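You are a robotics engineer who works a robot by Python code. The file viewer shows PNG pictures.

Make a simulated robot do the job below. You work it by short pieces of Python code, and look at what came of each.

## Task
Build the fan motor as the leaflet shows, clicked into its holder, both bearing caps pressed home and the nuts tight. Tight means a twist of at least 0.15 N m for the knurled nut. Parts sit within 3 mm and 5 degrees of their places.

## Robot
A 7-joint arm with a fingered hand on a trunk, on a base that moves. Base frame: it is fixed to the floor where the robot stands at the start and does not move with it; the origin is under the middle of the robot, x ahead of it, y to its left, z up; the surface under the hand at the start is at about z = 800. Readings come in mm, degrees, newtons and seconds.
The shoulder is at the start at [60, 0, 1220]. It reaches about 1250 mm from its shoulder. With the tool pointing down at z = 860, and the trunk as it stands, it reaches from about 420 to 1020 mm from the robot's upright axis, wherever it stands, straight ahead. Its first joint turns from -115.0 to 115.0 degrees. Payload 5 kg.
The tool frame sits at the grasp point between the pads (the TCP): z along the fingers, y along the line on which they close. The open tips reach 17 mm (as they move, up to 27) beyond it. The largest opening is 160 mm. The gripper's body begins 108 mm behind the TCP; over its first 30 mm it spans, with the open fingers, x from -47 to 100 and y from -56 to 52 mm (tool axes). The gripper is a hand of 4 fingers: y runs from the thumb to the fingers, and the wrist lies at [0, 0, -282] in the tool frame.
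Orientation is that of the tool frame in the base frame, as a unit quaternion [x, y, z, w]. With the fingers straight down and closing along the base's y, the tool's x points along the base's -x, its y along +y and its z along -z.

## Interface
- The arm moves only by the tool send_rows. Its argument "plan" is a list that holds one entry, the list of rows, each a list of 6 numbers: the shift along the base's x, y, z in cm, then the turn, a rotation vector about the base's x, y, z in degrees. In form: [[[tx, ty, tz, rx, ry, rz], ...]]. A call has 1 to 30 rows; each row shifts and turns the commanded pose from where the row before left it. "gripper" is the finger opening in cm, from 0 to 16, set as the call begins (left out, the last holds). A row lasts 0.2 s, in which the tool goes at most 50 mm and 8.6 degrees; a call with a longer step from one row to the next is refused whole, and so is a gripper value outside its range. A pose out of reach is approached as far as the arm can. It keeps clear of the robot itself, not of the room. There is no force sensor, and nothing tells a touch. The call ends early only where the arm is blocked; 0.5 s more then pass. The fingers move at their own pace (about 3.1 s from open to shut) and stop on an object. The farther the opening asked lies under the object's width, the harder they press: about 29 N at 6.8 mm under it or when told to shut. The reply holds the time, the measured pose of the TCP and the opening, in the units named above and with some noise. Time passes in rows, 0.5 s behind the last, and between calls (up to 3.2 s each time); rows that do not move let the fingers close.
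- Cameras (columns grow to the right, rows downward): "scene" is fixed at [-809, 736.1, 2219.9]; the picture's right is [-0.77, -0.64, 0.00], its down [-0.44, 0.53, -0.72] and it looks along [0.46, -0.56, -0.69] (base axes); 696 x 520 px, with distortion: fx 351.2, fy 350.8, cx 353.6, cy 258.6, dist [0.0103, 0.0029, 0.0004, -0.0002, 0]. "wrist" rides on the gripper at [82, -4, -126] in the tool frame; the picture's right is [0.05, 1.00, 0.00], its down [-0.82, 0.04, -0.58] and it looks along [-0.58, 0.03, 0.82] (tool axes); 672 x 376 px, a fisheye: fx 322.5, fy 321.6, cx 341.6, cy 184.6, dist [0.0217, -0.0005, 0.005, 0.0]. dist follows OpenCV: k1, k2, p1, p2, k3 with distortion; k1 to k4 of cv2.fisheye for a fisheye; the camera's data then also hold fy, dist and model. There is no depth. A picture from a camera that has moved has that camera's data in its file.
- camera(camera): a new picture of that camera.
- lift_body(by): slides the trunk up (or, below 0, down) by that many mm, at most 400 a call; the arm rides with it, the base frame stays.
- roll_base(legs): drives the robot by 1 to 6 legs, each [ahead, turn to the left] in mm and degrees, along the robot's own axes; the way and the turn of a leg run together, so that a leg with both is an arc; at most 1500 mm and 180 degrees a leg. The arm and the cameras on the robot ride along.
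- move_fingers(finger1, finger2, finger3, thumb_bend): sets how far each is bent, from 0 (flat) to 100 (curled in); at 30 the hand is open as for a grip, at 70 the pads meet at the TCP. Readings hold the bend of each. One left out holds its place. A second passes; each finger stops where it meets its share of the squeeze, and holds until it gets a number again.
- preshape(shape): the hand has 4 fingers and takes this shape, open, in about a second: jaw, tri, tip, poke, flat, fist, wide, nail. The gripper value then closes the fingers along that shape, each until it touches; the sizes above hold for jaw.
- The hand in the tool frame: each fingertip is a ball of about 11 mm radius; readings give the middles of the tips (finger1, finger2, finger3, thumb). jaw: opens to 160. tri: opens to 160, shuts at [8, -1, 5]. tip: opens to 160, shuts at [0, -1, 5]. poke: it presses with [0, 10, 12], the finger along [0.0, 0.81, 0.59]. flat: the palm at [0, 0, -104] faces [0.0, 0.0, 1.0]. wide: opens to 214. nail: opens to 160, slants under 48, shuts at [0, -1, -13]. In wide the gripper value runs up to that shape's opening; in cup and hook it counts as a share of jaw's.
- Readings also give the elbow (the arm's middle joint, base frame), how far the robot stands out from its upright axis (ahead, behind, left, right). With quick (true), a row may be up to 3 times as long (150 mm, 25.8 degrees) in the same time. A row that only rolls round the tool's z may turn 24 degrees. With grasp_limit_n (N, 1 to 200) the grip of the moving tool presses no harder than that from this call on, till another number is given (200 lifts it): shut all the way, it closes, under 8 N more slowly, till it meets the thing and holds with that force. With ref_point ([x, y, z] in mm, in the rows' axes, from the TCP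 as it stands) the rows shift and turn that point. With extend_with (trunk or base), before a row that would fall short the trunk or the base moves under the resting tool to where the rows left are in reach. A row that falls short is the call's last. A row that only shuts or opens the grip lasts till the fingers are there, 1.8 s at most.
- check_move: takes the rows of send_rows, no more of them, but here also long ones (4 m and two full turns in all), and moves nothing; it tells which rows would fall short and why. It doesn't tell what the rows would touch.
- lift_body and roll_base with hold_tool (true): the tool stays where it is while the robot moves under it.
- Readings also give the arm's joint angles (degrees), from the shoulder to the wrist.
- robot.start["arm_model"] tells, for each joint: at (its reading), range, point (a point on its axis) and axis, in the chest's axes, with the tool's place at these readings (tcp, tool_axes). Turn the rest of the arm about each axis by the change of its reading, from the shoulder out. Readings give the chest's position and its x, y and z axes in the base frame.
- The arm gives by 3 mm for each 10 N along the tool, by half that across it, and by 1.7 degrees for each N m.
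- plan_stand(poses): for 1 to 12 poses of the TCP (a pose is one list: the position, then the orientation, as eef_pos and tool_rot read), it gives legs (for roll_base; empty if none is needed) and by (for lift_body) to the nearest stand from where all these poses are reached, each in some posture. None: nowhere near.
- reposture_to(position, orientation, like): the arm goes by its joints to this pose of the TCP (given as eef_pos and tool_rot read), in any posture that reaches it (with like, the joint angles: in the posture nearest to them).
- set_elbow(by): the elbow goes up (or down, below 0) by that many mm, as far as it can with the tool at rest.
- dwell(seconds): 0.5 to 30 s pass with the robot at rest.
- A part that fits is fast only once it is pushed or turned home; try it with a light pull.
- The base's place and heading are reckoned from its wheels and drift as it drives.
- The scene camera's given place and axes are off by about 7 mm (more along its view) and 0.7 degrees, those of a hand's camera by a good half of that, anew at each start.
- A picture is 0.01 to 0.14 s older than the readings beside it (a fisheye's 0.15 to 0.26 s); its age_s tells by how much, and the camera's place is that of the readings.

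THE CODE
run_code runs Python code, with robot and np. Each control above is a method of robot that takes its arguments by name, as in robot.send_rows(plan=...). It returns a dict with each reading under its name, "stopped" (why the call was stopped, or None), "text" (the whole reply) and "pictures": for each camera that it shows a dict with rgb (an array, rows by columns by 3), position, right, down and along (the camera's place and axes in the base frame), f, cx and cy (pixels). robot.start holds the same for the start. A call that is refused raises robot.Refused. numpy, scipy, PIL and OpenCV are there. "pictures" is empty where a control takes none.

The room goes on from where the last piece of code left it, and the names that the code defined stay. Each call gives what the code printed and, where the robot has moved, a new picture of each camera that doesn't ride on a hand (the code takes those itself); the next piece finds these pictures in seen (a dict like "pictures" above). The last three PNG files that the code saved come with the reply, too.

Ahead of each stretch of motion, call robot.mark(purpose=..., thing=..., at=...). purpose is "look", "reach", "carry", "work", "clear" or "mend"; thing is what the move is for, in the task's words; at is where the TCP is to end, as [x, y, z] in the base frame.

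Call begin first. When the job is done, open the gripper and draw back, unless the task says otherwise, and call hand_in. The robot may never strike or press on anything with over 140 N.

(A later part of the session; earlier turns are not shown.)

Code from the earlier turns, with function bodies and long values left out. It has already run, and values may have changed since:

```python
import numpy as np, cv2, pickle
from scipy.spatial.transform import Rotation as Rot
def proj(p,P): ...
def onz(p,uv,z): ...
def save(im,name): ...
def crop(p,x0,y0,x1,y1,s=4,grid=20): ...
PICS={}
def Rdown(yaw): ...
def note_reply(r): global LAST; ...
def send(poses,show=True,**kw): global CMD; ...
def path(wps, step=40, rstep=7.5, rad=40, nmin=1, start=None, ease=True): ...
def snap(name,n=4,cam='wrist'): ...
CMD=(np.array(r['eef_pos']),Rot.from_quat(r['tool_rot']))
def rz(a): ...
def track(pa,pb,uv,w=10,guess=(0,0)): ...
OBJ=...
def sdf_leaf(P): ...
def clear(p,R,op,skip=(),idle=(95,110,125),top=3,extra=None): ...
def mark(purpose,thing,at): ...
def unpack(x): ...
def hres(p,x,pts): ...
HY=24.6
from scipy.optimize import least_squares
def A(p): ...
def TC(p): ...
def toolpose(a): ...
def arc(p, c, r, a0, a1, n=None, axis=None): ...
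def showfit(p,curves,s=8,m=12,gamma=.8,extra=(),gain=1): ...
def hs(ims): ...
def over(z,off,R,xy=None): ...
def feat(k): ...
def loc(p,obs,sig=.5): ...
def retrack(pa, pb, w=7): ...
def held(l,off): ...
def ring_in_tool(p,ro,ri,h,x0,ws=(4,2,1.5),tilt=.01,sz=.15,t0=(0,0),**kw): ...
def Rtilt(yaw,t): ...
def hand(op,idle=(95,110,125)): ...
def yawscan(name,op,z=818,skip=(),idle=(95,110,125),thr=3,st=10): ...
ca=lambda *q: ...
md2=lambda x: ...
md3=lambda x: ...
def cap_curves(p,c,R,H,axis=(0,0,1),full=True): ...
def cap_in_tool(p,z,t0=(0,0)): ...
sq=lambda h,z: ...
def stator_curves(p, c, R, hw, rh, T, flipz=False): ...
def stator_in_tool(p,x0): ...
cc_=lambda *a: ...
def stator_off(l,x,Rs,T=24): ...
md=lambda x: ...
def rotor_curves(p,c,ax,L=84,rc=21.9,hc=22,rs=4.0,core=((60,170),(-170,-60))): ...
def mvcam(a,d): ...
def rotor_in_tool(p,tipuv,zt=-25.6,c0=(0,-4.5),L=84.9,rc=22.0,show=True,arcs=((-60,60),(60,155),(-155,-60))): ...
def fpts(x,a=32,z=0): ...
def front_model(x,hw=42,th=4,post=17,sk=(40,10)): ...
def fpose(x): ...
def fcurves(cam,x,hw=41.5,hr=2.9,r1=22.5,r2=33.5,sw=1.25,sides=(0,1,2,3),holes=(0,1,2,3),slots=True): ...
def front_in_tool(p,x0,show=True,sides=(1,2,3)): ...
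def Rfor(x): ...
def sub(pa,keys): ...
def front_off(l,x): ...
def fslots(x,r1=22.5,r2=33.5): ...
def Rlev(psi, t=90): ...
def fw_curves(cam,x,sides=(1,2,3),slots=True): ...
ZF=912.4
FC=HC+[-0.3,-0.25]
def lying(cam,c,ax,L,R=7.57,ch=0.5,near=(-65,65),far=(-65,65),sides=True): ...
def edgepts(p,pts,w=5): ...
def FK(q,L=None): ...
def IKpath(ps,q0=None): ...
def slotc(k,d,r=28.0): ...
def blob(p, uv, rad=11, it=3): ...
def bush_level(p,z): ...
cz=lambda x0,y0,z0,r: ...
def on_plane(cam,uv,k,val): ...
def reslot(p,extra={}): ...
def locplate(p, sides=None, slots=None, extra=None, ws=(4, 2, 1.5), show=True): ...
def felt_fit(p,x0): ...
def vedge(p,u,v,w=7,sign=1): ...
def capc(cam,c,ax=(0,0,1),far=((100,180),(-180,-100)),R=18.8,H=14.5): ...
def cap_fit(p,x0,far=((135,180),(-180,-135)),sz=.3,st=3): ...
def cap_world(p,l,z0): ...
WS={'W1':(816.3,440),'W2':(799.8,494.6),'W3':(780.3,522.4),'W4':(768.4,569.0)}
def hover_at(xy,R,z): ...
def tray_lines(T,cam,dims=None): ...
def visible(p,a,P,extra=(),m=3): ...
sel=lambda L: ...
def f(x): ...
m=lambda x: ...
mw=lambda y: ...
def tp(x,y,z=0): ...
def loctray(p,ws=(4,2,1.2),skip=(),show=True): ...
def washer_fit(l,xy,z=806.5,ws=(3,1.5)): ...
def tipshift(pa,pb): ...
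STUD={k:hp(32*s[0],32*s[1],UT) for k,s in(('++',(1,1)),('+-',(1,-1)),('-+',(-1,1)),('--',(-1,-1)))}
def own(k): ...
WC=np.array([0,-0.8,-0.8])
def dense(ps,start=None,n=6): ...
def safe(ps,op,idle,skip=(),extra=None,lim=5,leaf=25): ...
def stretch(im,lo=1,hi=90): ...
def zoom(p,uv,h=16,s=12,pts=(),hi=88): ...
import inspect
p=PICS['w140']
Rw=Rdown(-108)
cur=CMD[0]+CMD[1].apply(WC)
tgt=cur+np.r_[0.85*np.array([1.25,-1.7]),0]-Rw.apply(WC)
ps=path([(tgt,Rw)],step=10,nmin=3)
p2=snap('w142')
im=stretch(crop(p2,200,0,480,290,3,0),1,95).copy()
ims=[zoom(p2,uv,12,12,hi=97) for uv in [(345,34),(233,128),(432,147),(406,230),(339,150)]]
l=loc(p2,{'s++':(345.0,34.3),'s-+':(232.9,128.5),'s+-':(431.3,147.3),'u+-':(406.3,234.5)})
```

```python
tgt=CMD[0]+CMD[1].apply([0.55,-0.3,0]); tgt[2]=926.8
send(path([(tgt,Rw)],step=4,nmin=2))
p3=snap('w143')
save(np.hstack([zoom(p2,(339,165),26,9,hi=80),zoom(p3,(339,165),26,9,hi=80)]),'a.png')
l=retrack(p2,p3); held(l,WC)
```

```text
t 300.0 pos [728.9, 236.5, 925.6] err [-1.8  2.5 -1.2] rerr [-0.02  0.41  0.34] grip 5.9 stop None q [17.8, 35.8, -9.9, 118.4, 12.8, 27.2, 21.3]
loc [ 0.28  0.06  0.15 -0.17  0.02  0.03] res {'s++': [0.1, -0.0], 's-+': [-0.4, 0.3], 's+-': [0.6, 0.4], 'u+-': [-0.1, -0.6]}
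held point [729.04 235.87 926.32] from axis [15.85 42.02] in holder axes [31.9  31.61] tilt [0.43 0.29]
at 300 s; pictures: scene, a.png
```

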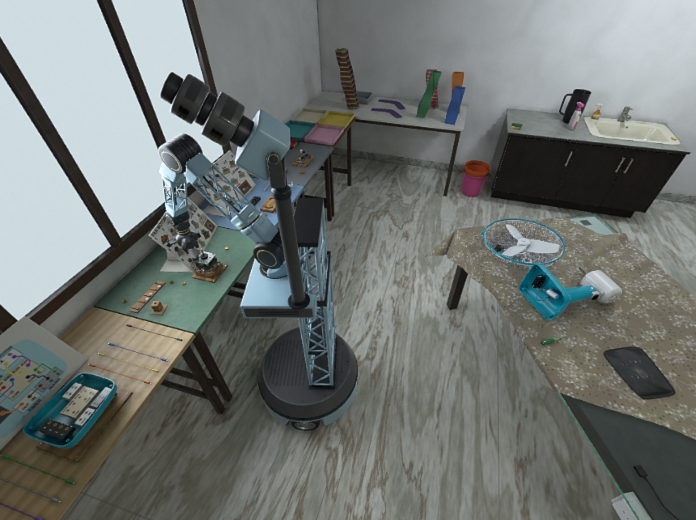

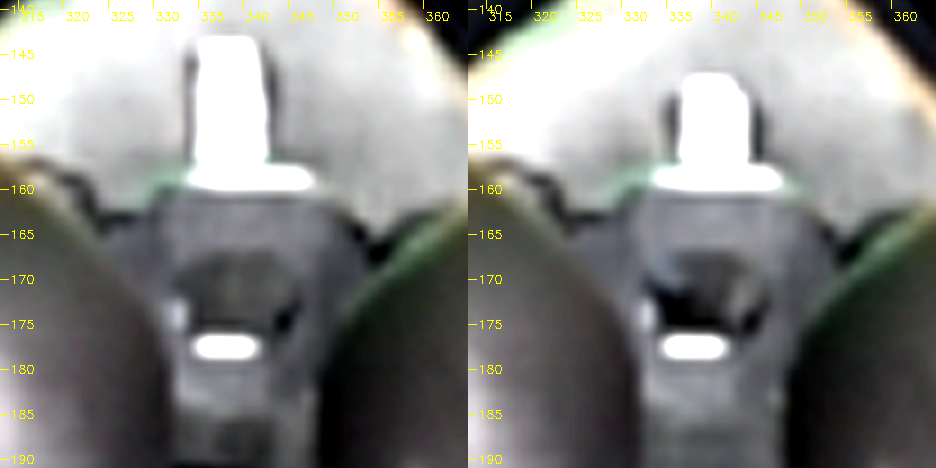

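```python
save(np.hstack([zoom(p2,(339,152),32,8,hi=99.5),zoom(p3,(339,152),32,8,hi=99.5)]),'a.png')
t=TC(p3)
for d in (12,14,16,18): print(d,proj(t,np.array([np.array(WC)+[2.5,0,d],np.array(WC)+[0,0,d-14]])).round(1).tolist())
l2=p2['loc']; l3=p3['loc']
for l_ in (l2,l3):
    print(proj(l_,np.array([np.r_[STUD['++'][:2],912.4]+Rw.apply([2.5,0,0]), np.r_[FC,ZF]+rz(HY+45)@np.array([55,0,0])])).round(1).tolist())
```

```text
12 [[339.5, 153.5], [339.2, 173.5]]
14 [[339.5, 151.5], [339.2, 171.1]]
16 [[339.5, 149.5], [339.2, 168.8]]
18 [[339.5, 147.6], [339.2, 166.5]]
[[337.4, 143.8], [338.6, 131.9]]
[[339.4, 150.8], [340.6, 138.6]]
at 300 s; pictures: a.png
```

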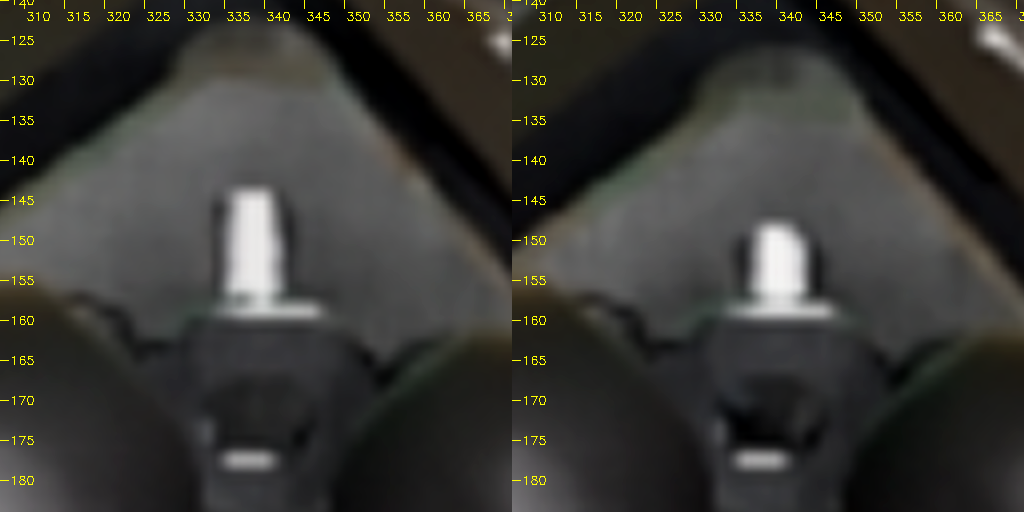

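```python
def locq(p,P,UV,sig=0.5,show=True):
    a=A(p); P=np.array(P); UV=np.array(UV,float)
    f=lambda d:np.r_[((proj(mvcam(a,d),P)-UV)/sig).ravel(),d[:3]/2.5,d[3:]/.18]
    so=least_squares(f,np.zeros(6),loss='soft_l1')
    if show: print('loc',so.x.round(2),'res',(so.fun[:-6]*sig).reshape(-1,2).round(1).tolist())
    p['loc']=mvcam(a,so.x); return p['loc']
def difloc(pa,pb,feats,w=8):
    P=[];UV=[]; a=A(pb)
    for uv,z in feats:
        X=onz(pa['loc'],np.array(uv,float),z); X=np.ravel(X)
        try:
            q=track(pa,pb,uv,w,proj(a,X)[0]) 
        except Exception as e: print(uv,e); continue
        P.append(X);UV.append(q[0])
    return locq(pb,P,UV)
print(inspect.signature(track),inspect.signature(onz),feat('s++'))
zs=feat('s++')[2]
l=difloc(p2,p3,[((345,34),zs),((233,128),zs),((431,147),zs),((339,128),912.4),((372,236),912.4),((286,228),912.4),((290,238),912.4),((362,243),912.4),((406,232),925),((447,250),808),((402,43),800)])
held(l,WC)
print(proj(l,np.array([np.r_[STUD['++'][:2],912.4]+Rw.apply([2.5,0,0])])))
```

```text
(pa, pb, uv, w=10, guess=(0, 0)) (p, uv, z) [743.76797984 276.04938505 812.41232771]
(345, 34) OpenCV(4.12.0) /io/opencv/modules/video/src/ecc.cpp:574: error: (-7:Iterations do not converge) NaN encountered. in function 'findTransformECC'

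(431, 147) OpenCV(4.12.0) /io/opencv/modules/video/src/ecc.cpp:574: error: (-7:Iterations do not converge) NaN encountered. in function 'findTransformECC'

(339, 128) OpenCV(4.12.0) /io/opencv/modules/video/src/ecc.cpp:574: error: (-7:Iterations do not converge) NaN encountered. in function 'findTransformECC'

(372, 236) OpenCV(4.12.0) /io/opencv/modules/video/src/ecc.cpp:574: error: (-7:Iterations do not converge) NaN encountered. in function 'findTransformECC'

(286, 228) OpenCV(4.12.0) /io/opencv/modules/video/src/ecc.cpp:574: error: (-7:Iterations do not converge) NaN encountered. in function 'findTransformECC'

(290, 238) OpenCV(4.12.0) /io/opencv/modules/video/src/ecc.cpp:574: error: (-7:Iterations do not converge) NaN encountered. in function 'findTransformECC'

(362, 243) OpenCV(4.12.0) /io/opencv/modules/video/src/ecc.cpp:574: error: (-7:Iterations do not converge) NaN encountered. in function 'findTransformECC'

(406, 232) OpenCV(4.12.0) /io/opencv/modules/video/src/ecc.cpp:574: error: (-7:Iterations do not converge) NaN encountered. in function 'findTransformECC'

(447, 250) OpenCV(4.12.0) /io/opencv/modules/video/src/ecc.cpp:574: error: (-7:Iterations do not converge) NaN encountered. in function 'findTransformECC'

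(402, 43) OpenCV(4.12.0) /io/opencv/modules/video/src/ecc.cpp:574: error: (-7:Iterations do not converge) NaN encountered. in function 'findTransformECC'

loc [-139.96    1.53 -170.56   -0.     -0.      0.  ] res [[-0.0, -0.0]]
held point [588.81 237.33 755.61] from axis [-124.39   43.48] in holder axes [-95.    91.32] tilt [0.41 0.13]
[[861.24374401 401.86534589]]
at 300 s; pictures: none, as the robot has not moved
```

```python
def difloc(pa,pb,feats,w=8,show=True):
    P=[];UV=[]; a=A(pb)
    for uv,z in feats:
        X=np.ravel(onz(pa['loc'],np.array(uv,float),z))
        try: q=track(pa,pb,uv,w,proj(a,X)[0]-np.array(uv))
        except Exception as e: print(uv,'lost'); continue
        P.append(X);UV.append(q[0])
    return locq(pb,P,UV,show=show)
FT=[((345,34),zs),((233,128),zs),((431,147),zs),((339,128),912.4),((372,236),912.4),((286,228),912.4),((290,238),912.4),((362,243),912.4),((406,232),925),((447,250),808),((402,43),800)]
l=difloc(p2,p3,FT)
held(l,WC)
print(proj(l,np.array([np.r_[STUD['++'][:2],912.4]+Rw.apply([2.5,0,0])])))
```

```text
loc [ 0.22 -0.32  2.18  0.11 -0.08 -0.11] res [[0.1, -0.2], [-0.3, -0.4], [0.1, -0.2], [0.0, 0.7], [0.1, 0.3], [0.4, 0.1], [-0.0, 0.1], [-0.1, -0.1], [-0.5, -3.9], [-0.0, 0.4], [0.2, -0.1]]
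held point [728.99 235.48 928.35] from axis [15.79 41.63] in holder axes [31.69 31.28] tilt [0.33 0.01]
[[339.26536469 148.22761697]]
at 300 s; pictures: none, as the robot has not moved
```

```python
t0=CMD[0]+CMD[1].apply([0.8,0.55,0]); 
ps=[(np.r_[t0[:2],926.3],Rw),(np.r_[t0[:2],925.0],Rw),(np.r_[t0[:2],923.5],Rw),(np.r_[t0[:2],922.0],Rw)]
send(ps)
p4=snap('w144')
save(np.hstack([zoom(p3,(339,165),26,9,hi=90),zoom(p4,(339,165),26,9,hi=90)]),'a.png')
l=difloc(p2,p4,FT[:8]+FT[9:]); held(l,WC)
```

```text
t 301.3 pos [730.2, 237.5, 920.5] err [-1.2  2.9 -1.5] rerr [-0.02  0.41  0.43] grip 4.7 stop None q [17.9, 36.3, -9.7, 118.2, 12.9, 26.8, 21.2]
loc [ 0.2  -0.58  0.78  0.18 -0.09 -0.17] res [[0.2, -0.2], [-0.3, -0.1], [0.2, 0.1], [-0.4, 1.0], [0.3, 0.0], [0.3, 0.0], [0.2, -0.2], [-0.2, -0.4], [-0.5, 0.3], [0.2, -0.2]]
held point [730.2  236.05 922.33] from axis [17.   42.21] in holder axes [33.03 31.3 ] tilt [ 0.28 -0.09]
at 301 s; pictures: scene, a.png
```

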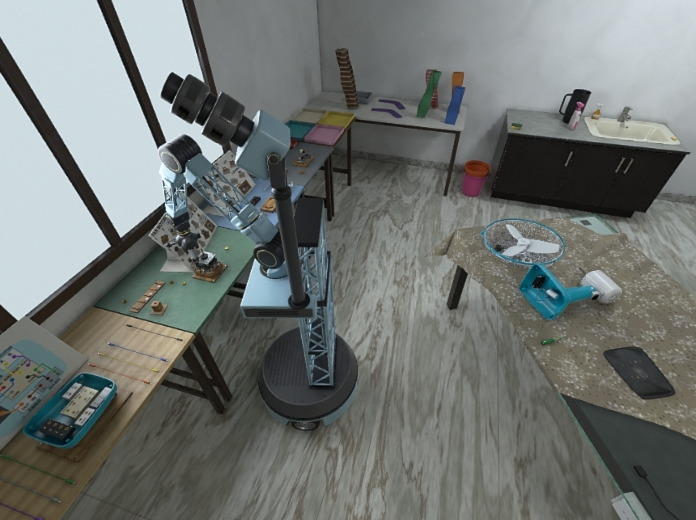

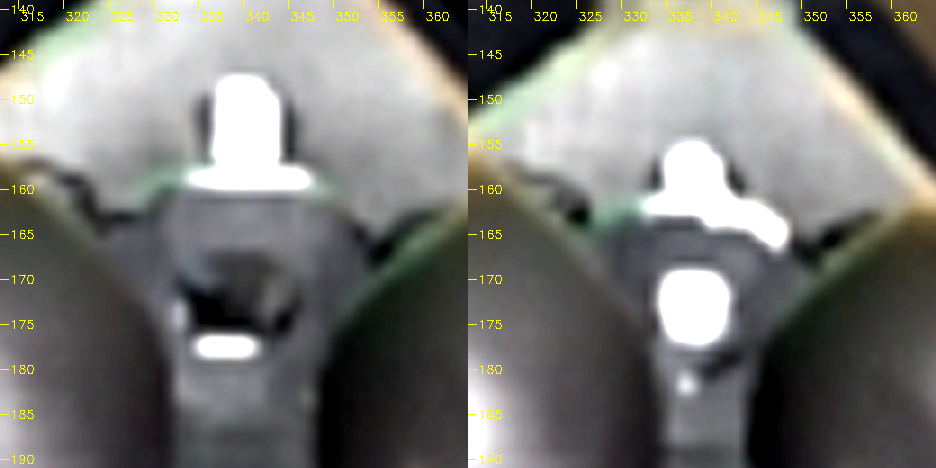

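```python
def rawz(p,uv,h,s,g=0.7):
    x0,y0=int(uv[0])-h,int(uv[1])-h
    im=crop(p,x0,y0,x0+2*h,y0+2*h,s,0).astype(np.float32)/255
    return (np.clip(im,0,1)**g*255).astype(np.uint8)
save(np.hstack([rawz(p3,(339,170),30,9),rawz(p4,(339,170),30,9)]),'a.png')
print(tipshift(p3,p4)); print(LAST['text'][:330])
```

```text
[array([2.48, 0.81]), array([1.77, 0.34]), array([-3.86,  0.68]), array([-3.39, -0.37])]
t: 301.3
eef_pos: [730.2, 237.5, 920.5]
tool_rot: [0.807, 0.591, -0.003, -0.002]
grip_width: 4.7
shape: nail
bend: [23.0, 74.0, 23.0, 86.0]
fingertips: [[29.9, 99.9, 2.5], [0.3, 10.9, -11.9], [-29.1, 100.1, 1.8], [0.2, -15.7, -13.7]]
joint angles: [17.9, 36.3, -9.7, 118.2, 12.9, 26.8, 21.2]
elbow: [492.3, 213.1, 1597.5]
joints a
at 301 s; pictures: a.png
```

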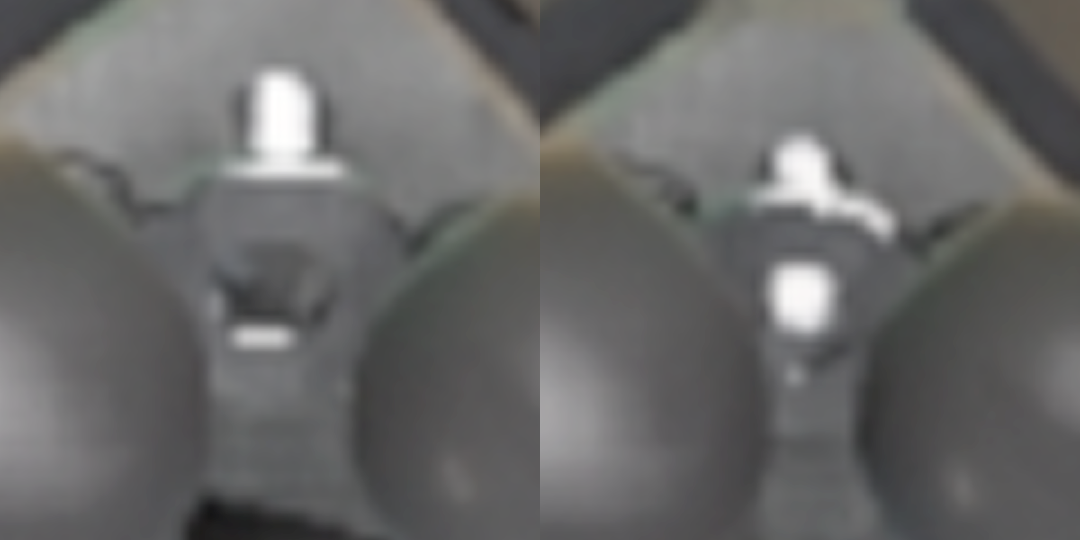

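```python
t0=CMD[0]+CMD[1].apply([0.2,-0.3,0]); 
send([(np.r_[t0[:2],z],Rw) for z in (920.5,918.7,917.0)])
p5=snap('w145')
save(np.hstack([rawz(p4,(339,170),30,9),rawz(p5,(339,170),30,9)]),'a.png')
l=difloc(p2,p5,FT[:8]+FT[9:]); held(l,WC); print(LAST['fingertips'])
```

```text
t 302.2 pos [730.6, 235.6, 915.1] err [-0.6  0.7 -1.9] rerr [0.08 0.48 0.34] grip 4.1 stop None q [18.0, 36.8, -9.5, 118.2, 13.1, 26.4, 21.1]
loc [-0.25 -0.54  2.19  0.35 -0.02 -0.28] res [[0.5, -1.0], [-0.4, -0.4], [1.1, 0.1], [-0.5, 1.3], [0.5, 0.1], [0.3, -0.0], [0.2, -0.1], [-0.2, -0.4], [-4.6, 0.2], [-0.6, 0.1]]
held point [729.66 235.39 918.51] from axis [16.47 41.55] in holder axes [32.27 30.92] tilt [ 0.41 -0.28]
[[29.9, 99.9, 2.5], [0.3, 10.9, -11.9], [-29.1, 100.1, 1.8], [0.3, -15.5, -14.0]]
at 302 s; pictures: scene, a.png
```

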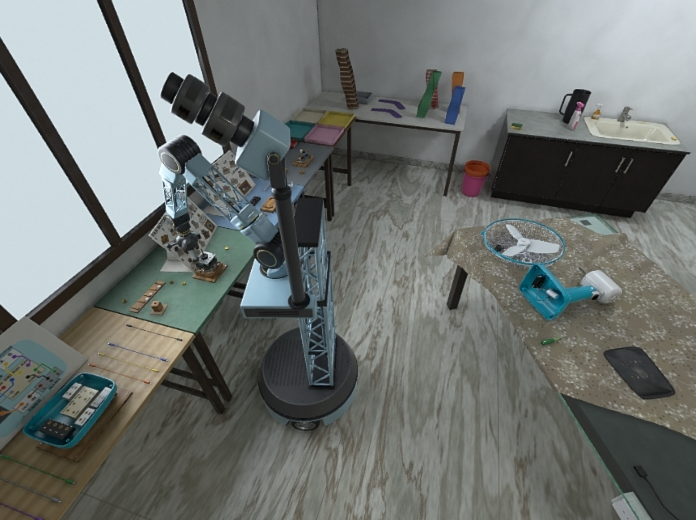

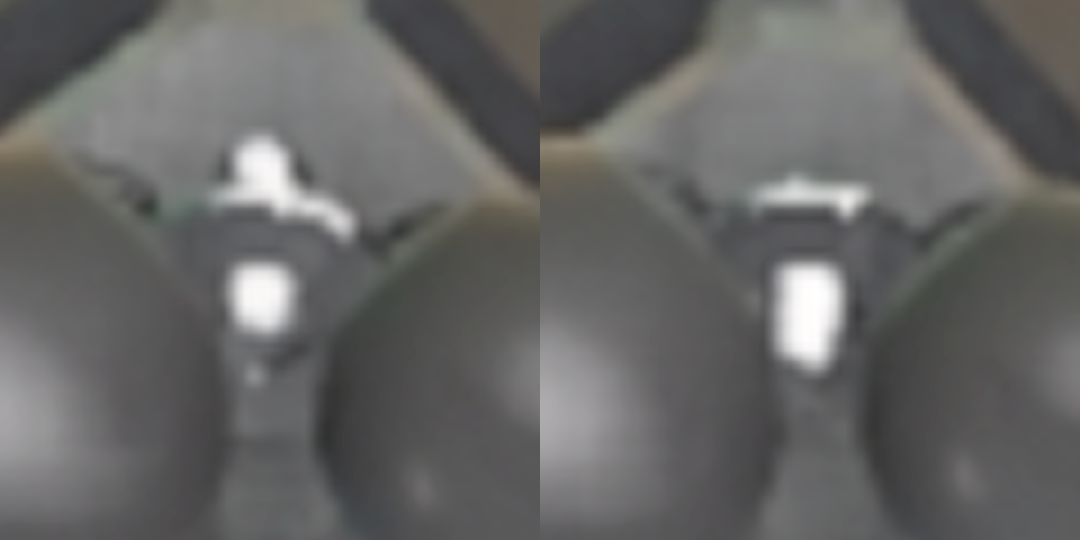

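```python
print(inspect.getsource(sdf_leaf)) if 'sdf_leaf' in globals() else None
print({k:v for k,v in OBJ.items()})
for k in STUD:
    print(k,[(y,)+clear(np.r_[STUD[k][:2],917],Rdown(y),17,skip=('stud%d'%own(k),'fplate','coil'),idle=(95,125),top=1)[0] for y in range(-290,100,15)])
```

```text
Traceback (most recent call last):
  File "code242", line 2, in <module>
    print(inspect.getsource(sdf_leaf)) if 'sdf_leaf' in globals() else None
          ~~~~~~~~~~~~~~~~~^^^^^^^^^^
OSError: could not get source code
at 302 s; pictures: none, as the robot has not moved
```

```python
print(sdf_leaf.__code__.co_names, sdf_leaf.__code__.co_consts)
print({k:np.round(v,1).tolist() if not isinstance(v,dict) else v for k,v in OBJ.items()})
for k in STUD:
    print(k,[(y,)+clear(np.r_[STUD[k][:2],917],Rdown(y),17,skip=('stud%d'%own(k),'fplate','coil'),idle=(95,125),top=1)[0] for y in range(-290,100,15)])
```

```text
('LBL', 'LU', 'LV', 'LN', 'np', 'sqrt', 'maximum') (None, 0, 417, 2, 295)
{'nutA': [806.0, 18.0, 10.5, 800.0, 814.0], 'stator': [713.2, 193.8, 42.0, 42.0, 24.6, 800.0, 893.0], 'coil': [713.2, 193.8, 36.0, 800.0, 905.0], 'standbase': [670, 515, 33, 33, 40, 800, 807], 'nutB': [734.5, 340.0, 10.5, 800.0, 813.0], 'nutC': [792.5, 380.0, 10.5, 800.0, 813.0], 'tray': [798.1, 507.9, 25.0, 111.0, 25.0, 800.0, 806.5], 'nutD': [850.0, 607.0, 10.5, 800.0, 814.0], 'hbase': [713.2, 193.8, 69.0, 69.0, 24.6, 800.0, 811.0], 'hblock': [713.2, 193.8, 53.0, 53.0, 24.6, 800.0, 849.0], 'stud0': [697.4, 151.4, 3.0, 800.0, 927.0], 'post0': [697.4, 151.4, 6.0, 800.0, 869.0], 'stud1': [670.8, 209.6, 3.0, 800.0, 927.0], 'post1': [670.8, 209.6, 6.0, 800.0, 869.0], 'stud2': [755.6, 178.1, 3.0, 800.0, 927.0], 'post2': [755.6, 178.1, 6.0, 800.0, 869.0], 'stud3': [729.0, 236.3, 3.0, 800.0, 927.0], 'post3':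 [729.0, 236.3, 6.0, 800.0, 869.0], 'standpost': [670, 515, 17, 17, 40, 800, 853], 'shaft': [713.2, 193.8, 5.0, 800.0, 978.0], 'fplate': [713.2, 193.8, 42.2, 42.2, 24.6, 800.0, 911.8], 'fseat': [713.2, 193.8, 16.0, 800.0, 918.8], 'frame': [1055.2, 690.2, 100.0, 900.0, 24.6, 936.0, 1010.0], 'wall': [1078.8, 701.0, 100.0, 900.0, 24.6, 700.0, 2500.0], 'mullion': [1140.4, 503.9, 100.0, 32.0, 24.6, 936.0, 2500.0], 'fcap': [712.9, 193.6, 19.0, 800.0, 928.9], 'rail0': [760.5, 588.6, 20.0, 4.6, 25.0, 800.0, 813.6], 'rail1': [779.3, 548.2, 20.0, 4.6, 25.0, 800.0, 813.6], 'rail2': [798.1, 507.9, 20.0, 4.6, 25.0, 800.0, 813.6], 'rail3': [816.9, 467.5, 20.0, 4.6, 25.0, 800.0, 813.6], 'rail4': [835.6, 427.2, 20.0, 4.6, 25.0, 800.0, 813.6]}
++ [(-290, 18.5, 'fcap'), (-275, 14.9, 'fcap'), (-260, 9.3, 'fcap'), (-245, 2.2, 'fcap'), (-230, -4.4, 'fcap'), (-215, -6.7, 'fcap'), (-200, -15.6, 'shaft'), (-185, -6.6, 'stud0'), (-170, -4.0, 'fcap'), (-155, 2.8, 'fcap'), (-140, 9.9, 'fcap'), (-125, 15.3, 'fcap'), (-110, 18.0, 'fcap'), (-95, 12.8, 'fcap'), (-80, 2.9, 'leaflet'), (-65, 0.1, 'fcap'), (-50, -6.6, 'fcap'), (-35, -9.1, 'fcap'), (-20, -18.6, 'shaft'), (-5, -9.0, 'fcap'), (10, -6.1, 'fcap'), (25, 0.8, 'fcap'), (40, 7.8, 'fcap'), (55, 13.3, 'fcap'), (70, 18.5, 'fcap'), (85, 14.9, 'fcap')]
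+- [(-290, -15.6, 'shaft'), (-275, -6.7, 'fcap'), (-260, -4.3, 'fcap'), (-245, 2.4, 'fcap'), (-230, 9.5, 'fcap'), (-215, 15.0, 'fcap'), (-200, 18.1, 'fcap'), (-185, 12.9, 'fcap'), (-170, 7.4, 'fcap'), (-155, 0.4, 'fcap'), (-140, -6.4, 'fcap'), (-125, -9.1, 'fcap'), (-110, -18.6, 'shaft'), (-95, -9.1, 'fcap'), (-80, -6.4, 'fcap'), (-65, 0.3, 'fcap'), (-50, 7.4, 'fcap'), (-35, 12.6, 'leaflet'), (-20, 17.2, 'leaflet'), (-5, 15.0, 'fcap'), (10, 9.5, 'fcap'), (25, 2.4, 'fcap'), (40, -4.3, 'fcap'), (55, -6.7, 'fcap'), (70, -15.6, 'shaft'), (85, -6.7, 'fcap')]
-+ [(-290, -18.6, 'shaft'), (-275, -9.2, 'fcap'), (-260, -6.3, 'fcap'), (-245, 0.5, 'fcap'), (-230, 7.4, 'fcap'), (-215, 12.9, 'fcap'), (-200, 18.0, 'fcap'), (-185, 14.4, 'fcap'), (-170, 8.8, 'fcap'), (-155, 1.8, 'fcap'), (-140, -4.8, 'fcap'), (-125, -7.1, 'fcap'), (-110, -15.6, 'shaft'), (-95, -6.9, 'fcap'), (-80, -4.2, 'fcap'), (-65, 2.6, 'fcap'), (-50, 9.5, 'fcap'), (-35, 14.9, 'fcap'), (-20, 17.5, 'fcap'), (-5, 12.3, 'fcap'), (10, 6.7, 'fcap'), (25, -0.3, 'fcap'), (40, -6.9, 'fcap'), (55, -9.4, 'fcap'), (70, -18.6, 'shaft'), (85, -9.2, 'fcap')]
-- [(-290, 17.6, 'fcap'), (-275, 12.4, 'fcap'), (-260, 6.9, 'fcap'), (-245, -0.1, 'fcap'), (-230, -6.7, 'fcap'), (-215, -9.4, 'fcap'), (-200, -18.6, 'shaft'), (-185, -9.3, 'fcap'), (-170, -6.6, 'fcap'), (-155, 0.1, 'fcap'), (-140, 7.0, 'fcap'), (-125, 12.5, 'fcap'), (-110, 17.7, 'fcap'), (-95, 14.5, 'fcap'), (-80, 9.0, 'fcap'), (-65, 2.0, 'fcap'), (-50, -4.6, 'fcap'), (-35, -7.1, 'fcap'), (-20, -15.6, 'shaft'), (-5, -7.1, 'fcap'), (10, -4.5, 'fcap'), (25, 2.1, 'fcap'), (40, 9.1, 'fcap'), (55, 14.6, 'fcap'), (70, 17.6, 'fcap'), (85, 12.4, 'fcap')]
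at 302 s; pictures: none, as the robot has not moved
```

```python
q=CMD[0].copy()
mark('clear','steel washer',[q[0]-3,q[1]+8,950])
send([(q,Rw)]*2+[(q+[0,0,3],Rw),(q+[0,0,10],Rw),(q+[0,0,20],Rw),(q+[-1,3,29],Rw),(q+[-3,8,33],Rw)],gripper=1.7)
p6=snap('w146')
save(rawz(p6,(339,150),70,6,0.8),'a.png'); print(LAST['fingertips'])
```

```text
t 304.9 pos [728.8, 243.2, 948.4] err [ 0.6  0.3 -1.6] rerr [-0.11  0.35  0.43] grip 17.6 stop None q [16.1, 33.6, -10.8, 118.2, 12.2, 29.6, 22.7]
[[30.0, 122.8, -12.7], [-0.1, 19.3, -12.1], [-29.3, 121.0, -12.0], [-0.5, -21.7, -13.1]]
at 305 s; pictures: scene, a.png
```

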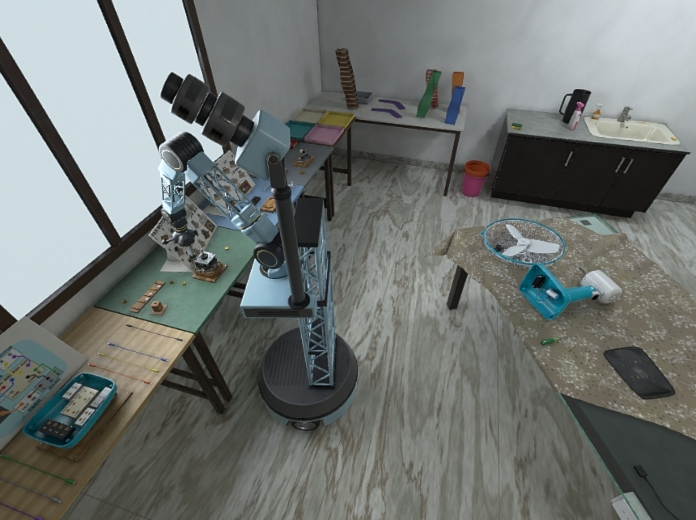

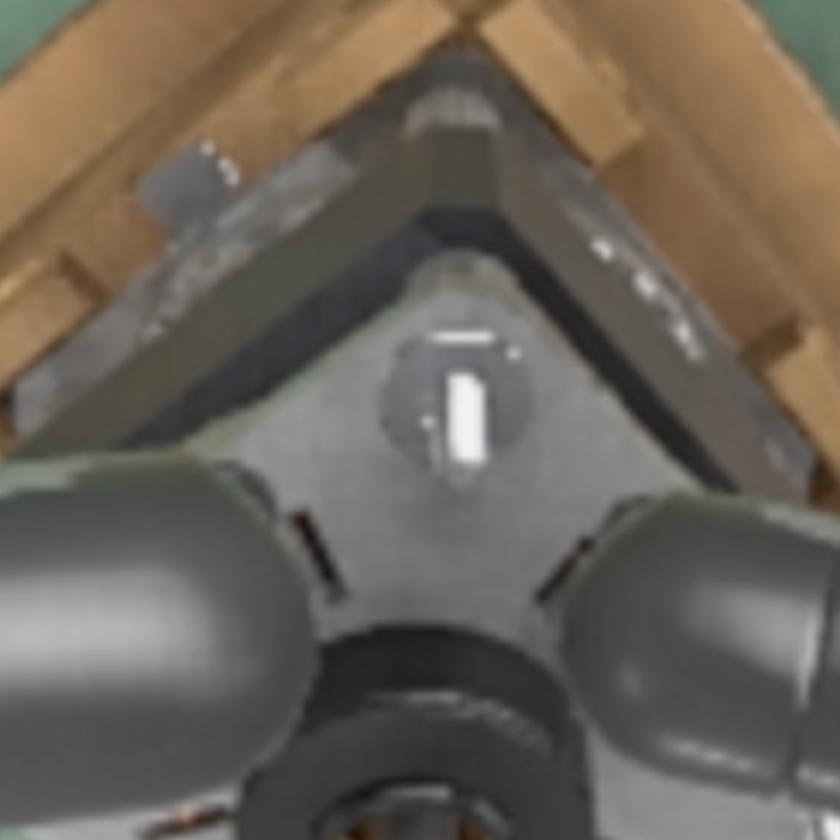

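```python
OBJ0=dict(OBJ)
def cl_path(ps,op,idle,skip=(),extra=None,sub=2):
    D=[CMD]+list(ps); m=1e9; ml=1e9
    for (a,Ra),(b,Rb) in zip(D[:-1],D[1:]):
        for s in np.arange(1,sub+1)/sub:
            q=a+(b-a)*s; R=Rot.from_rotvec((Rb*Ra.inv()).as_rotvec()*s)*Ra
            c=clear(q,R,op,skip=skip,idle=idle,top=60,extra=extra)
            m=min(m,c[0][0]); ml=min(ml,[x for x,n in c if n=='leaflet'][0])
    return m,ml
for nm in ('W3','W2','W1'):
    for y in (-65.4,-245.4):
        print(nm,y,clear(np.r_[WS[nm],806.5],Rdown(y),17,skip=('tray',),idle=(95,125),top=4))
import time;t0=time.time()
for yend in (-65.4,-245.4):
  res=[]
  goal=hover_at(WS['W3'],Rdown(yend),843)
  for vx in (690,710,730,750):
    for vz in (950,975,1000):
      for vy,fy in ((300,.2),(330,.4),(330,.1),(380,.3),(380,.6)):
        via=np.array([vx,vy,vz],float); ym=-108+(yend+108)*fy
        ps=path([(via,Rdown(ym)),(goal+[-8,-15,35],Rdown(yend)),(goal,Rdown(yend))],step=45,rstep=8,rad=60)
        m,ml=cl_path(ps,17,(125,))
        L=np.linalg.norm(via-CMD[0])+np.linalg.norm(goal-via)
        res.append((m>12 and ml>25,-len(ps),round(ml,1),m,vx,vy,vz,fy,round(L)))
  print(yend,sorted(res,reverse=True)[:5],time.time()-t0)
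```

```text
W3 -65.4 [(-0.9, 'nutD'), (4.5, 'rail2'), (11.5, 'rail1'), (18.3, 'standbase')]
W3 -245.4 [(-18.1, 'standpost'), (-13.0, 'standbase'), (2.5, 'rail2'), (9.4, 'rail1')]
W2 -65.4 [(1.3, 'rail2'), (13.6, 'rail3'), (31.8, 'nutD'), (42.9, 'rail1')]
W2 -245.4 [(-0.2, 'rail2'), (2.9, 'standbase'), (12.4, 'rail3'), (12.7, 'standpost')]
W1 -65.4 [(2.8, 'rail4'), (13.2, 'rail3'), (19.8, 'nutC'), (56.4, 'rail2')]
W1 -245.4 [(1.0, 'rail4'), (7.2, 'nutB'), (11.1, 'rail3'), (22.0, 'nutC')]
-65.4 [(True, -9, 31.0, 28.7, 690, 330, 1000, 0.4, 370), (True, -10, 28.6, 27.3, 690, 380, 1000, 0.3, 380), (True, -10, 27.1, 27.1, 690, 330, 1000, 0.1, 370), (False, -9, 24.8, 24.8, 690, 330, 975, 0.4, 346), (False, -9, 24.3, 24.3, 690, 330, 975, 0.1, 346)] 6.927164316177368
-245.4 [(False, -20, 48.0, 0.9, 690, 300, 1000, 0.2, 368), (False, -20, 47.1, 0.9, 710, 300, 1000, 0.2, 355), (False, -20, 47.0, 0.9, 690, 300, 975, 0.2, 343), (False, -20, 46.7, 0.9, 690, 330, 1000, 0.4, 368), (False, -20, 46.4, 0.9, 690, 330, 1000, 0.1, 368)] 16.198094606399536
at 305 s; pictures: none, as the robot has not moved
```

```python
for y in (-68,-71,-74,-77,-80): print(y,clear(np.r_[WS['W3'],806.5],Rdown(y),17,skip=('tray',),idle=(95,110,125),top=3))
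R3=Rdown(-73)
goal=hover_at(WS['W3'],R3,843)
ps=path([(np.array([685,320,1000.]),Rdown(-95)),(goal+[-8,-15,35],R3),(goal,R3)],step=42,rstep=7.5,rad=60)
print([p_[0].round().tolist() for p_ in ps])
safe(ps,17,(125,))
```

```text
-68 [(2.9, 'nutD'), (3.7, 'rail2'), (11.8, 'rail1')]
-71 [(2.7, 'rail2'), (7.5, 'nutD'), (10.9, 'rail1')]
-74 [(1.7, 'rail2'), (9.9, 'rail1'), (12.2, 'nutD')]
-77 [(0.7, 'rail2'), (9.0, 'rail1'), (11.1, 'standpost')]
-80 [(-0.3, 'rail2'), (8.0, 'rail1'), (9.9, 'standpost')]
[[720.0, 258.0, 960.0], [703.0, 289.0, 979.0], [696.0, 327.0, 986.0], [705.0, 363.0, 972.0], [720.0, 394.0, 951.0], [735.0, 424.0, 931.0], [750.0, 455.0, 910.0], [764.0, 486.0, 889.0], [777.0, 511.0, 861.0], [781.0, 519.0, 843.0]]
10 rows [(25.0, 'stud3'), (29.2, 'leaflet'), (29.7, 'rail2'), (31.5, 'standpost'), (33.4, 'rail1')]
at 305 s; pictures: none, as the robot has not moved
```

```python
R3=Rdown(-70)
goal=hover_at(WS['W3'],R3,843)
ps=path([(np.array([685,320,1000.]),Rdown(-95)),(goal+[-8,-15,35],R3),(goal,R3)],step=42,rstep=7.5,rad=60)
safe(ps,17,(125,))
mark('reach','steel washer',np.r_[goal[:2],806.5])
send(ps)
p=snap('w147')
l=loctray(p,skip=('W4',))
y,cv=washer_fit(l,WS['W3']); print(y,WS['W3'])
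e,Rt=toolpose(l); print('tcp',e.round(2),'washer in tool',Rt.inv().apply(np.r_[y,806.5]-e).round(2))
save(showfit(p,[proj(l,c) for c in cv],s=12),'a.png') if False else None
im=stretch(crop(p,240,60,440,260,4,0),1,99).copy()
for c in list(cv)+p['curves']:
    for u in proj(l,c): cv2.circle(im,(int((u[0]-240)*4),int((u[1]-60)*4)),1,(255,0,0),-1)
save(im,'a.png')
```

```text
10 rows [(25.0, 'stud3'), (29.9, 'leaflet'), (29.9, 'rail2'), (32.5, 'standpost'), (33.7, 'rail1')]
t 307.4 pos [778.9, 520.2, 839.7] err [-1.9  1.1 -3.3] rerr [-0.38  0.26  0.2 ] grip 17.7 stop None q [3.6, 55.0, -2.1, 89.3, 2.8, 36.2, 13.6]
fit [-0.64 -2.47  2.71  0.11  0.28  0.07] sd [0.19 0.12 0.22 0.14 0.28 0.04] used 115/115 rms 0.18
fit [779.51 519.37] sd [0.07 0.06] used 50/50 rms 0.32
[779.51372583 519.36765876] [779.51191878 519.86450832]
tcp [778.56 517.4  842.9 ] washer in tool [ 1.55  1.96 36.38]
at 307 s; pictures: scene, a.png
```

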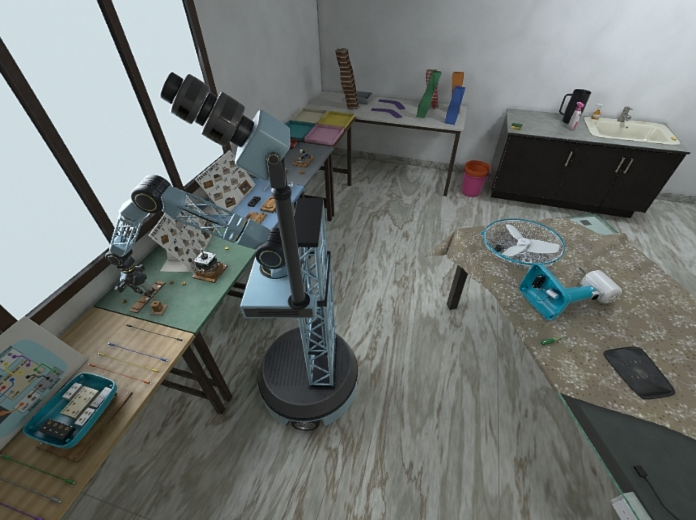

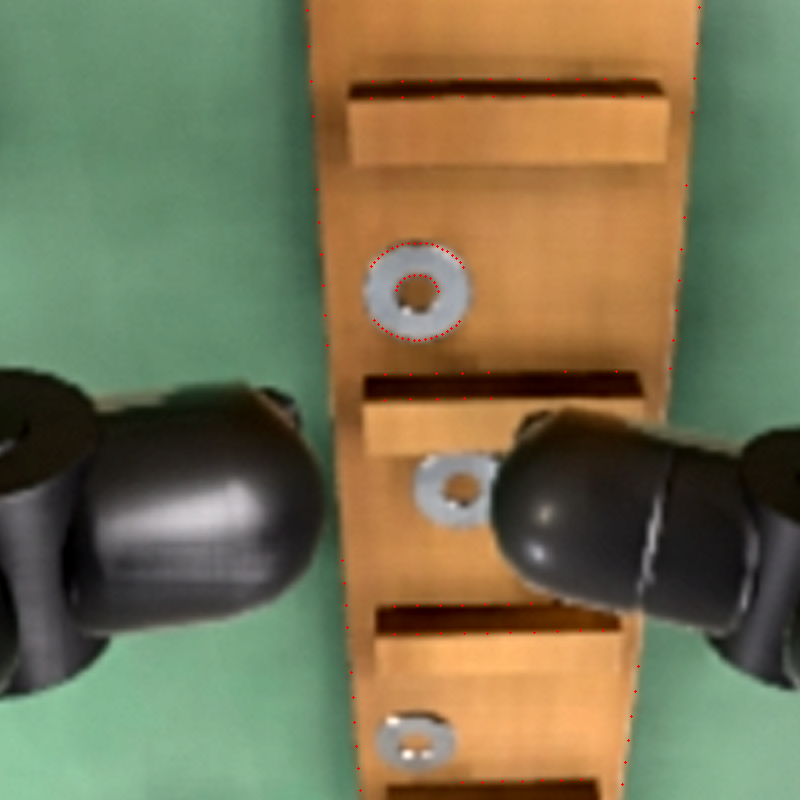

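```python
def wlook(name,xy,skip,show=True):
    p=snap(name); l=loctray(p,skip=skip); y,cv=washer_fit(l,xy)
    e,Rt=toolpose(l); w=Rt.inv().apply(np.r_[y,806.5]-e); print('washer',y.round(2),'tcp',e.round(2),'washer in tool',w.round(2))
    im=stretch(crop(p,260,90,420,250,5,0),1,99).copy()
    for c in list(cv)+p['curves']:
        for u in proj(l,c): cv2.circle(im,(int((u[0]-260)*5),int((u[1]-90)*5)),1,(255,0,0),-1)
    save(im,'a.png'); return p,y,w
w=Rt.inv().apply(np.r_[y,806.5]-e)
d=CMD[1].apply([w[0],w[1]+0.5,0])*0.85
tgt=np.r_[CMD[0][:2]+d[:2],811.5]
ps=path([(np.r_[tgt[:2],828],R3),(tgt,R3)],step=10,rad=8)
send(ps,gripper=1.2)
p,y,w=wlook('w148',WS['W3'],('W4',))
```

```text
t 308.8 pos [781.6, 523.2, 809.8] err [-0.7  2.1 -1.7] rerr [-0.19  0.13  0.2 ] grip 12.4 stop None q [3.6, 57.9, -2.0, 88.0, 2.9, 34.4, 13.6]
fit [-0.4  -1.31  3.34  0.33  0.28 -0.03] sd [0.05 0.05 0.11 0.12 0.21 0.03] used 137/138 rms 0.32
fit [779.54 519.27] sd [0.06 0.06] used 50/50 rms 0.35
washer [779.54 519.27] tcp [781.12 521.   812.06] washer in tool [-1.1  -2.05  5.57]
at 309 s; pictures: scene, a.png
```

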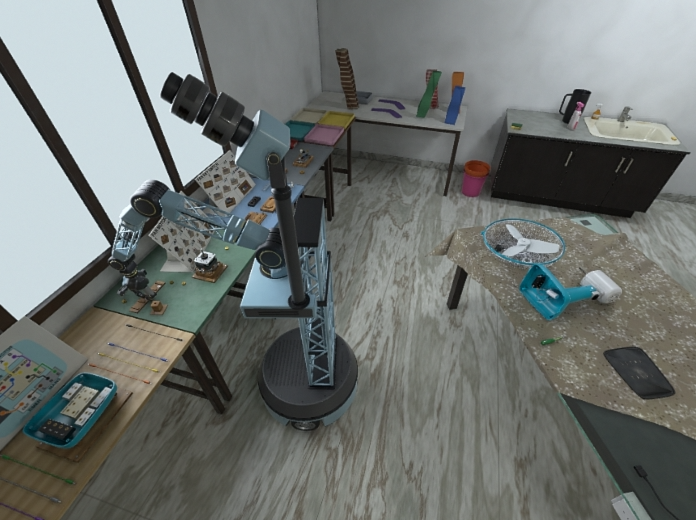

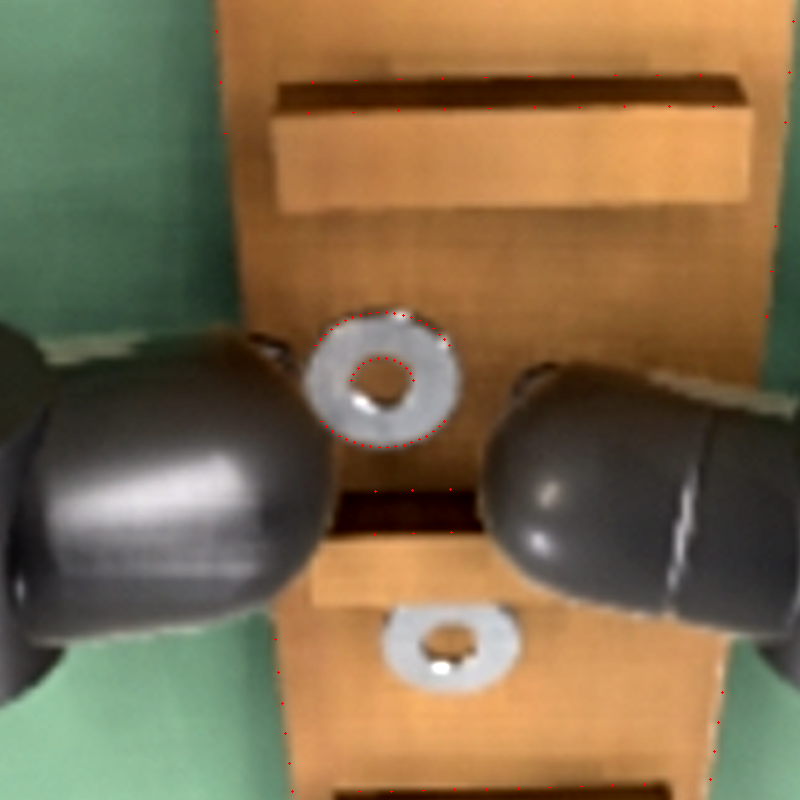

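```python
pa=p
d=CMD[1].apply([w[0],w[1]+0.5,0])*0.7
t0=CMD[0][:2]+d[:2]; z0=CMD[0][2]; zf=z0-w[2]-0.3
send([(np.r_[t0,z0-1.5],R3),(np.r_[t0,zf+2],R3),(np.r_[t0,zf],R3)])
p,y,w=wlook('w149',WS['W3'],('W4',)); print(tipshift(pa,p))
```

```text
t 309.6 pos [781.5, 522.1, 806.5] err [-0.1  2.1  0.9] rerr [-0.16 -0.03  0.11] grip 12.7 stop None q [3.6, 58.1, -2.0, 88.1, 2.9, 34.0, 13.6]
fit [-1.12 -1.24  0.8   0.43  0.1   0.01] sd [0.04 0.04 0.1  0.1  0.18 0.03] used 129/129 rms 0.23
fit [779.63 519.33] sd [0.05 0.05] used 49/50 rms 0.31
washer [779.63 519.33] tcp [780.26 520.34 806.43] washer in tool [-0.73 -0.94 -0.07]
[array([ 1.29, -0.24]), array([ 1.4 , -0.34]), array([ 0.94, -0.13]), array([ 0.71, -0.1 ])]
at 310 s; pictures: scene, a.png
```

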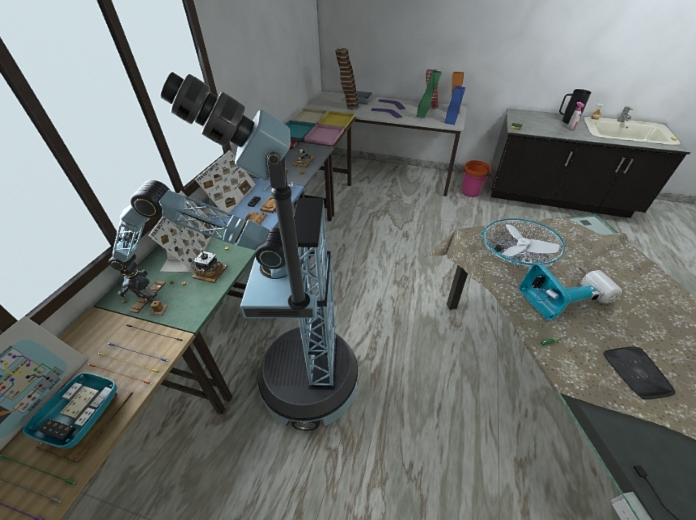

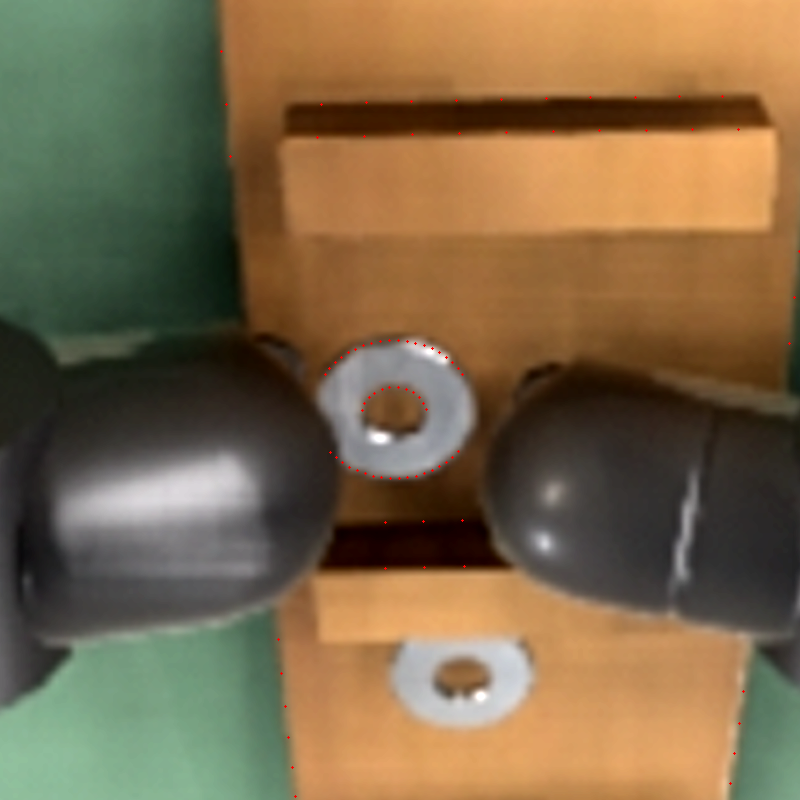

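```python
q=CMD[0].copy()
send([(q,R3)]*3+[(q+[0,0,dz],R3) for dz in (4,11,19,27,33,33)],gripper=0,grasp_limit_n=5)
p=snap('w150'); print(LAST['fingertips'])
save(np.hstack([zoom(PICS['w142'],(339,168),26,9,hi=90),zoom(p,(339,168),26,9,hi=90)]),'a.png')
```

```text
t 311.6 pos [780.9, 521.6, 835.3] err [-0.7  1.6 -3.3] rerr [-0.09  0.07  0.11] grip 6.7 stop None q [3.5, 55.3, -2.1, 89.2, 2.9, 35.8, 13.7]
[[29.7, 101.2, 1.2], [-0.1, 13.3, -11.6], [-29.0, 100.5, 1.9], [-0.4, -16.0, -14.6]]
at 312 s; pictures: scene, a.png
```

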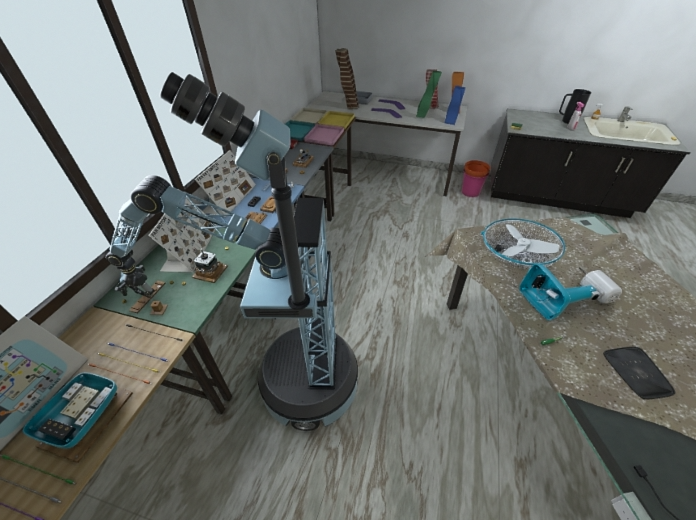

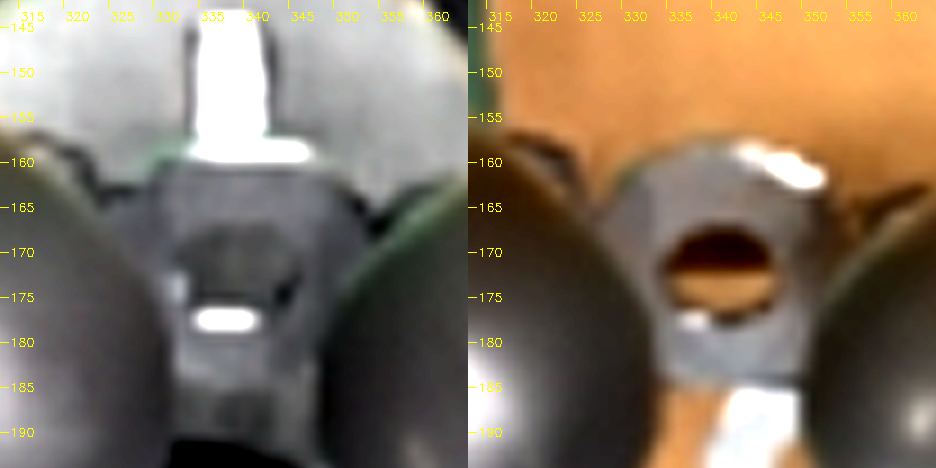

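```python
WC=np.array([-0.2,0.05,-0.8])
S=STUD['--'][:2]
goal=np.r_[S,945]-Rw.apply(WC)+[0,-1.0,0]; goal[2]=945
best=[]
for vx in (660,680,700):
  for vz in (1000,1015,1030):
    ps=path([(CMD[0]+[-10,-20,35],R3),(np.array([vx,300,vz],float),Rdown(-90)),(np.r_[goal[0]-5,goal[1]+10,vz],Rw),(goal,Rw)],step=36,rstep=7.5,rad=45)
    m,ml=cl_path(ps,6,(100,))
    best.append((vx,vz,len(ps),m,ml))
print(best)
```

```text
[(660, 1000, 15, 18.1, 56.0), (660, 1015, 16, 18.1, 57.6), (660, 1030, 16, 18.1, 59.5), (680, 1000, 15, 18.1, 44.2), (680, 1015, 15, 18.1, 46.6), (680, 1030, 16, 18.1, 48.9), (700, 1000, 15, 18.1, 31.9), (700, 1015, 15, 18.1, 35.5), (700, 1030, 16, 18.1, 37.2)]
at 312 s; pictures: none, as the robot has not moved
```

```python
ps=path([(CMD[0]+[-10,-20,35],R3),(np.array([680,300,1003.]),Rdown(-90)),(np.r_[goal[0]-5,goal[1]+8,1003],Rw),(np.r_[goal[:2],965],Rw),(goal,Rw)],step=36,rstep=7.5,rad=40)
safe(ps,6,(95,110))
mark('carry','steel washer',np.r_[S,917])
send(ps)
p=snap('w151'); a=A(p)
def showfeat(p,l=None,box=(170,0,510,340),s=3,name='b.png'):
    l=l or A(p); im=stretch(crop(p,*box,s,0),1,96).copy()
    for k in ['s++','s-+','s+-','s--','u++','u+-','u--','u-+']:
        u=proj(l,feat(k))[0]; c=(int((u[0]-box[0])*s),int((u[1]-box[1])*s)); cv2.circle(im,c,2,(255,0,0),-1); cv2.putText(im,k,(c[0]+8,c[1]),0,.45,(255,255,0),1)
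    save(im,name)
showfeat(p)
```

```text
15 rows [(18.1, 'stud0'), (18.4, 'nutD'), (24.3, 'shaft'), (27.3, 'fcap'), (28.0, 'rail2')]
t 315.1 pos [696.4, 151.1, 943.1] err [-1.   0.5 -1.9] rerr [-0.07  0.09  0.34] grip 6.6 stop None q [24.5, 30.8, -10.9, 125.5, 13.2, 25.0, 12.5]
at 315 s; pictures: scene, b.png
```

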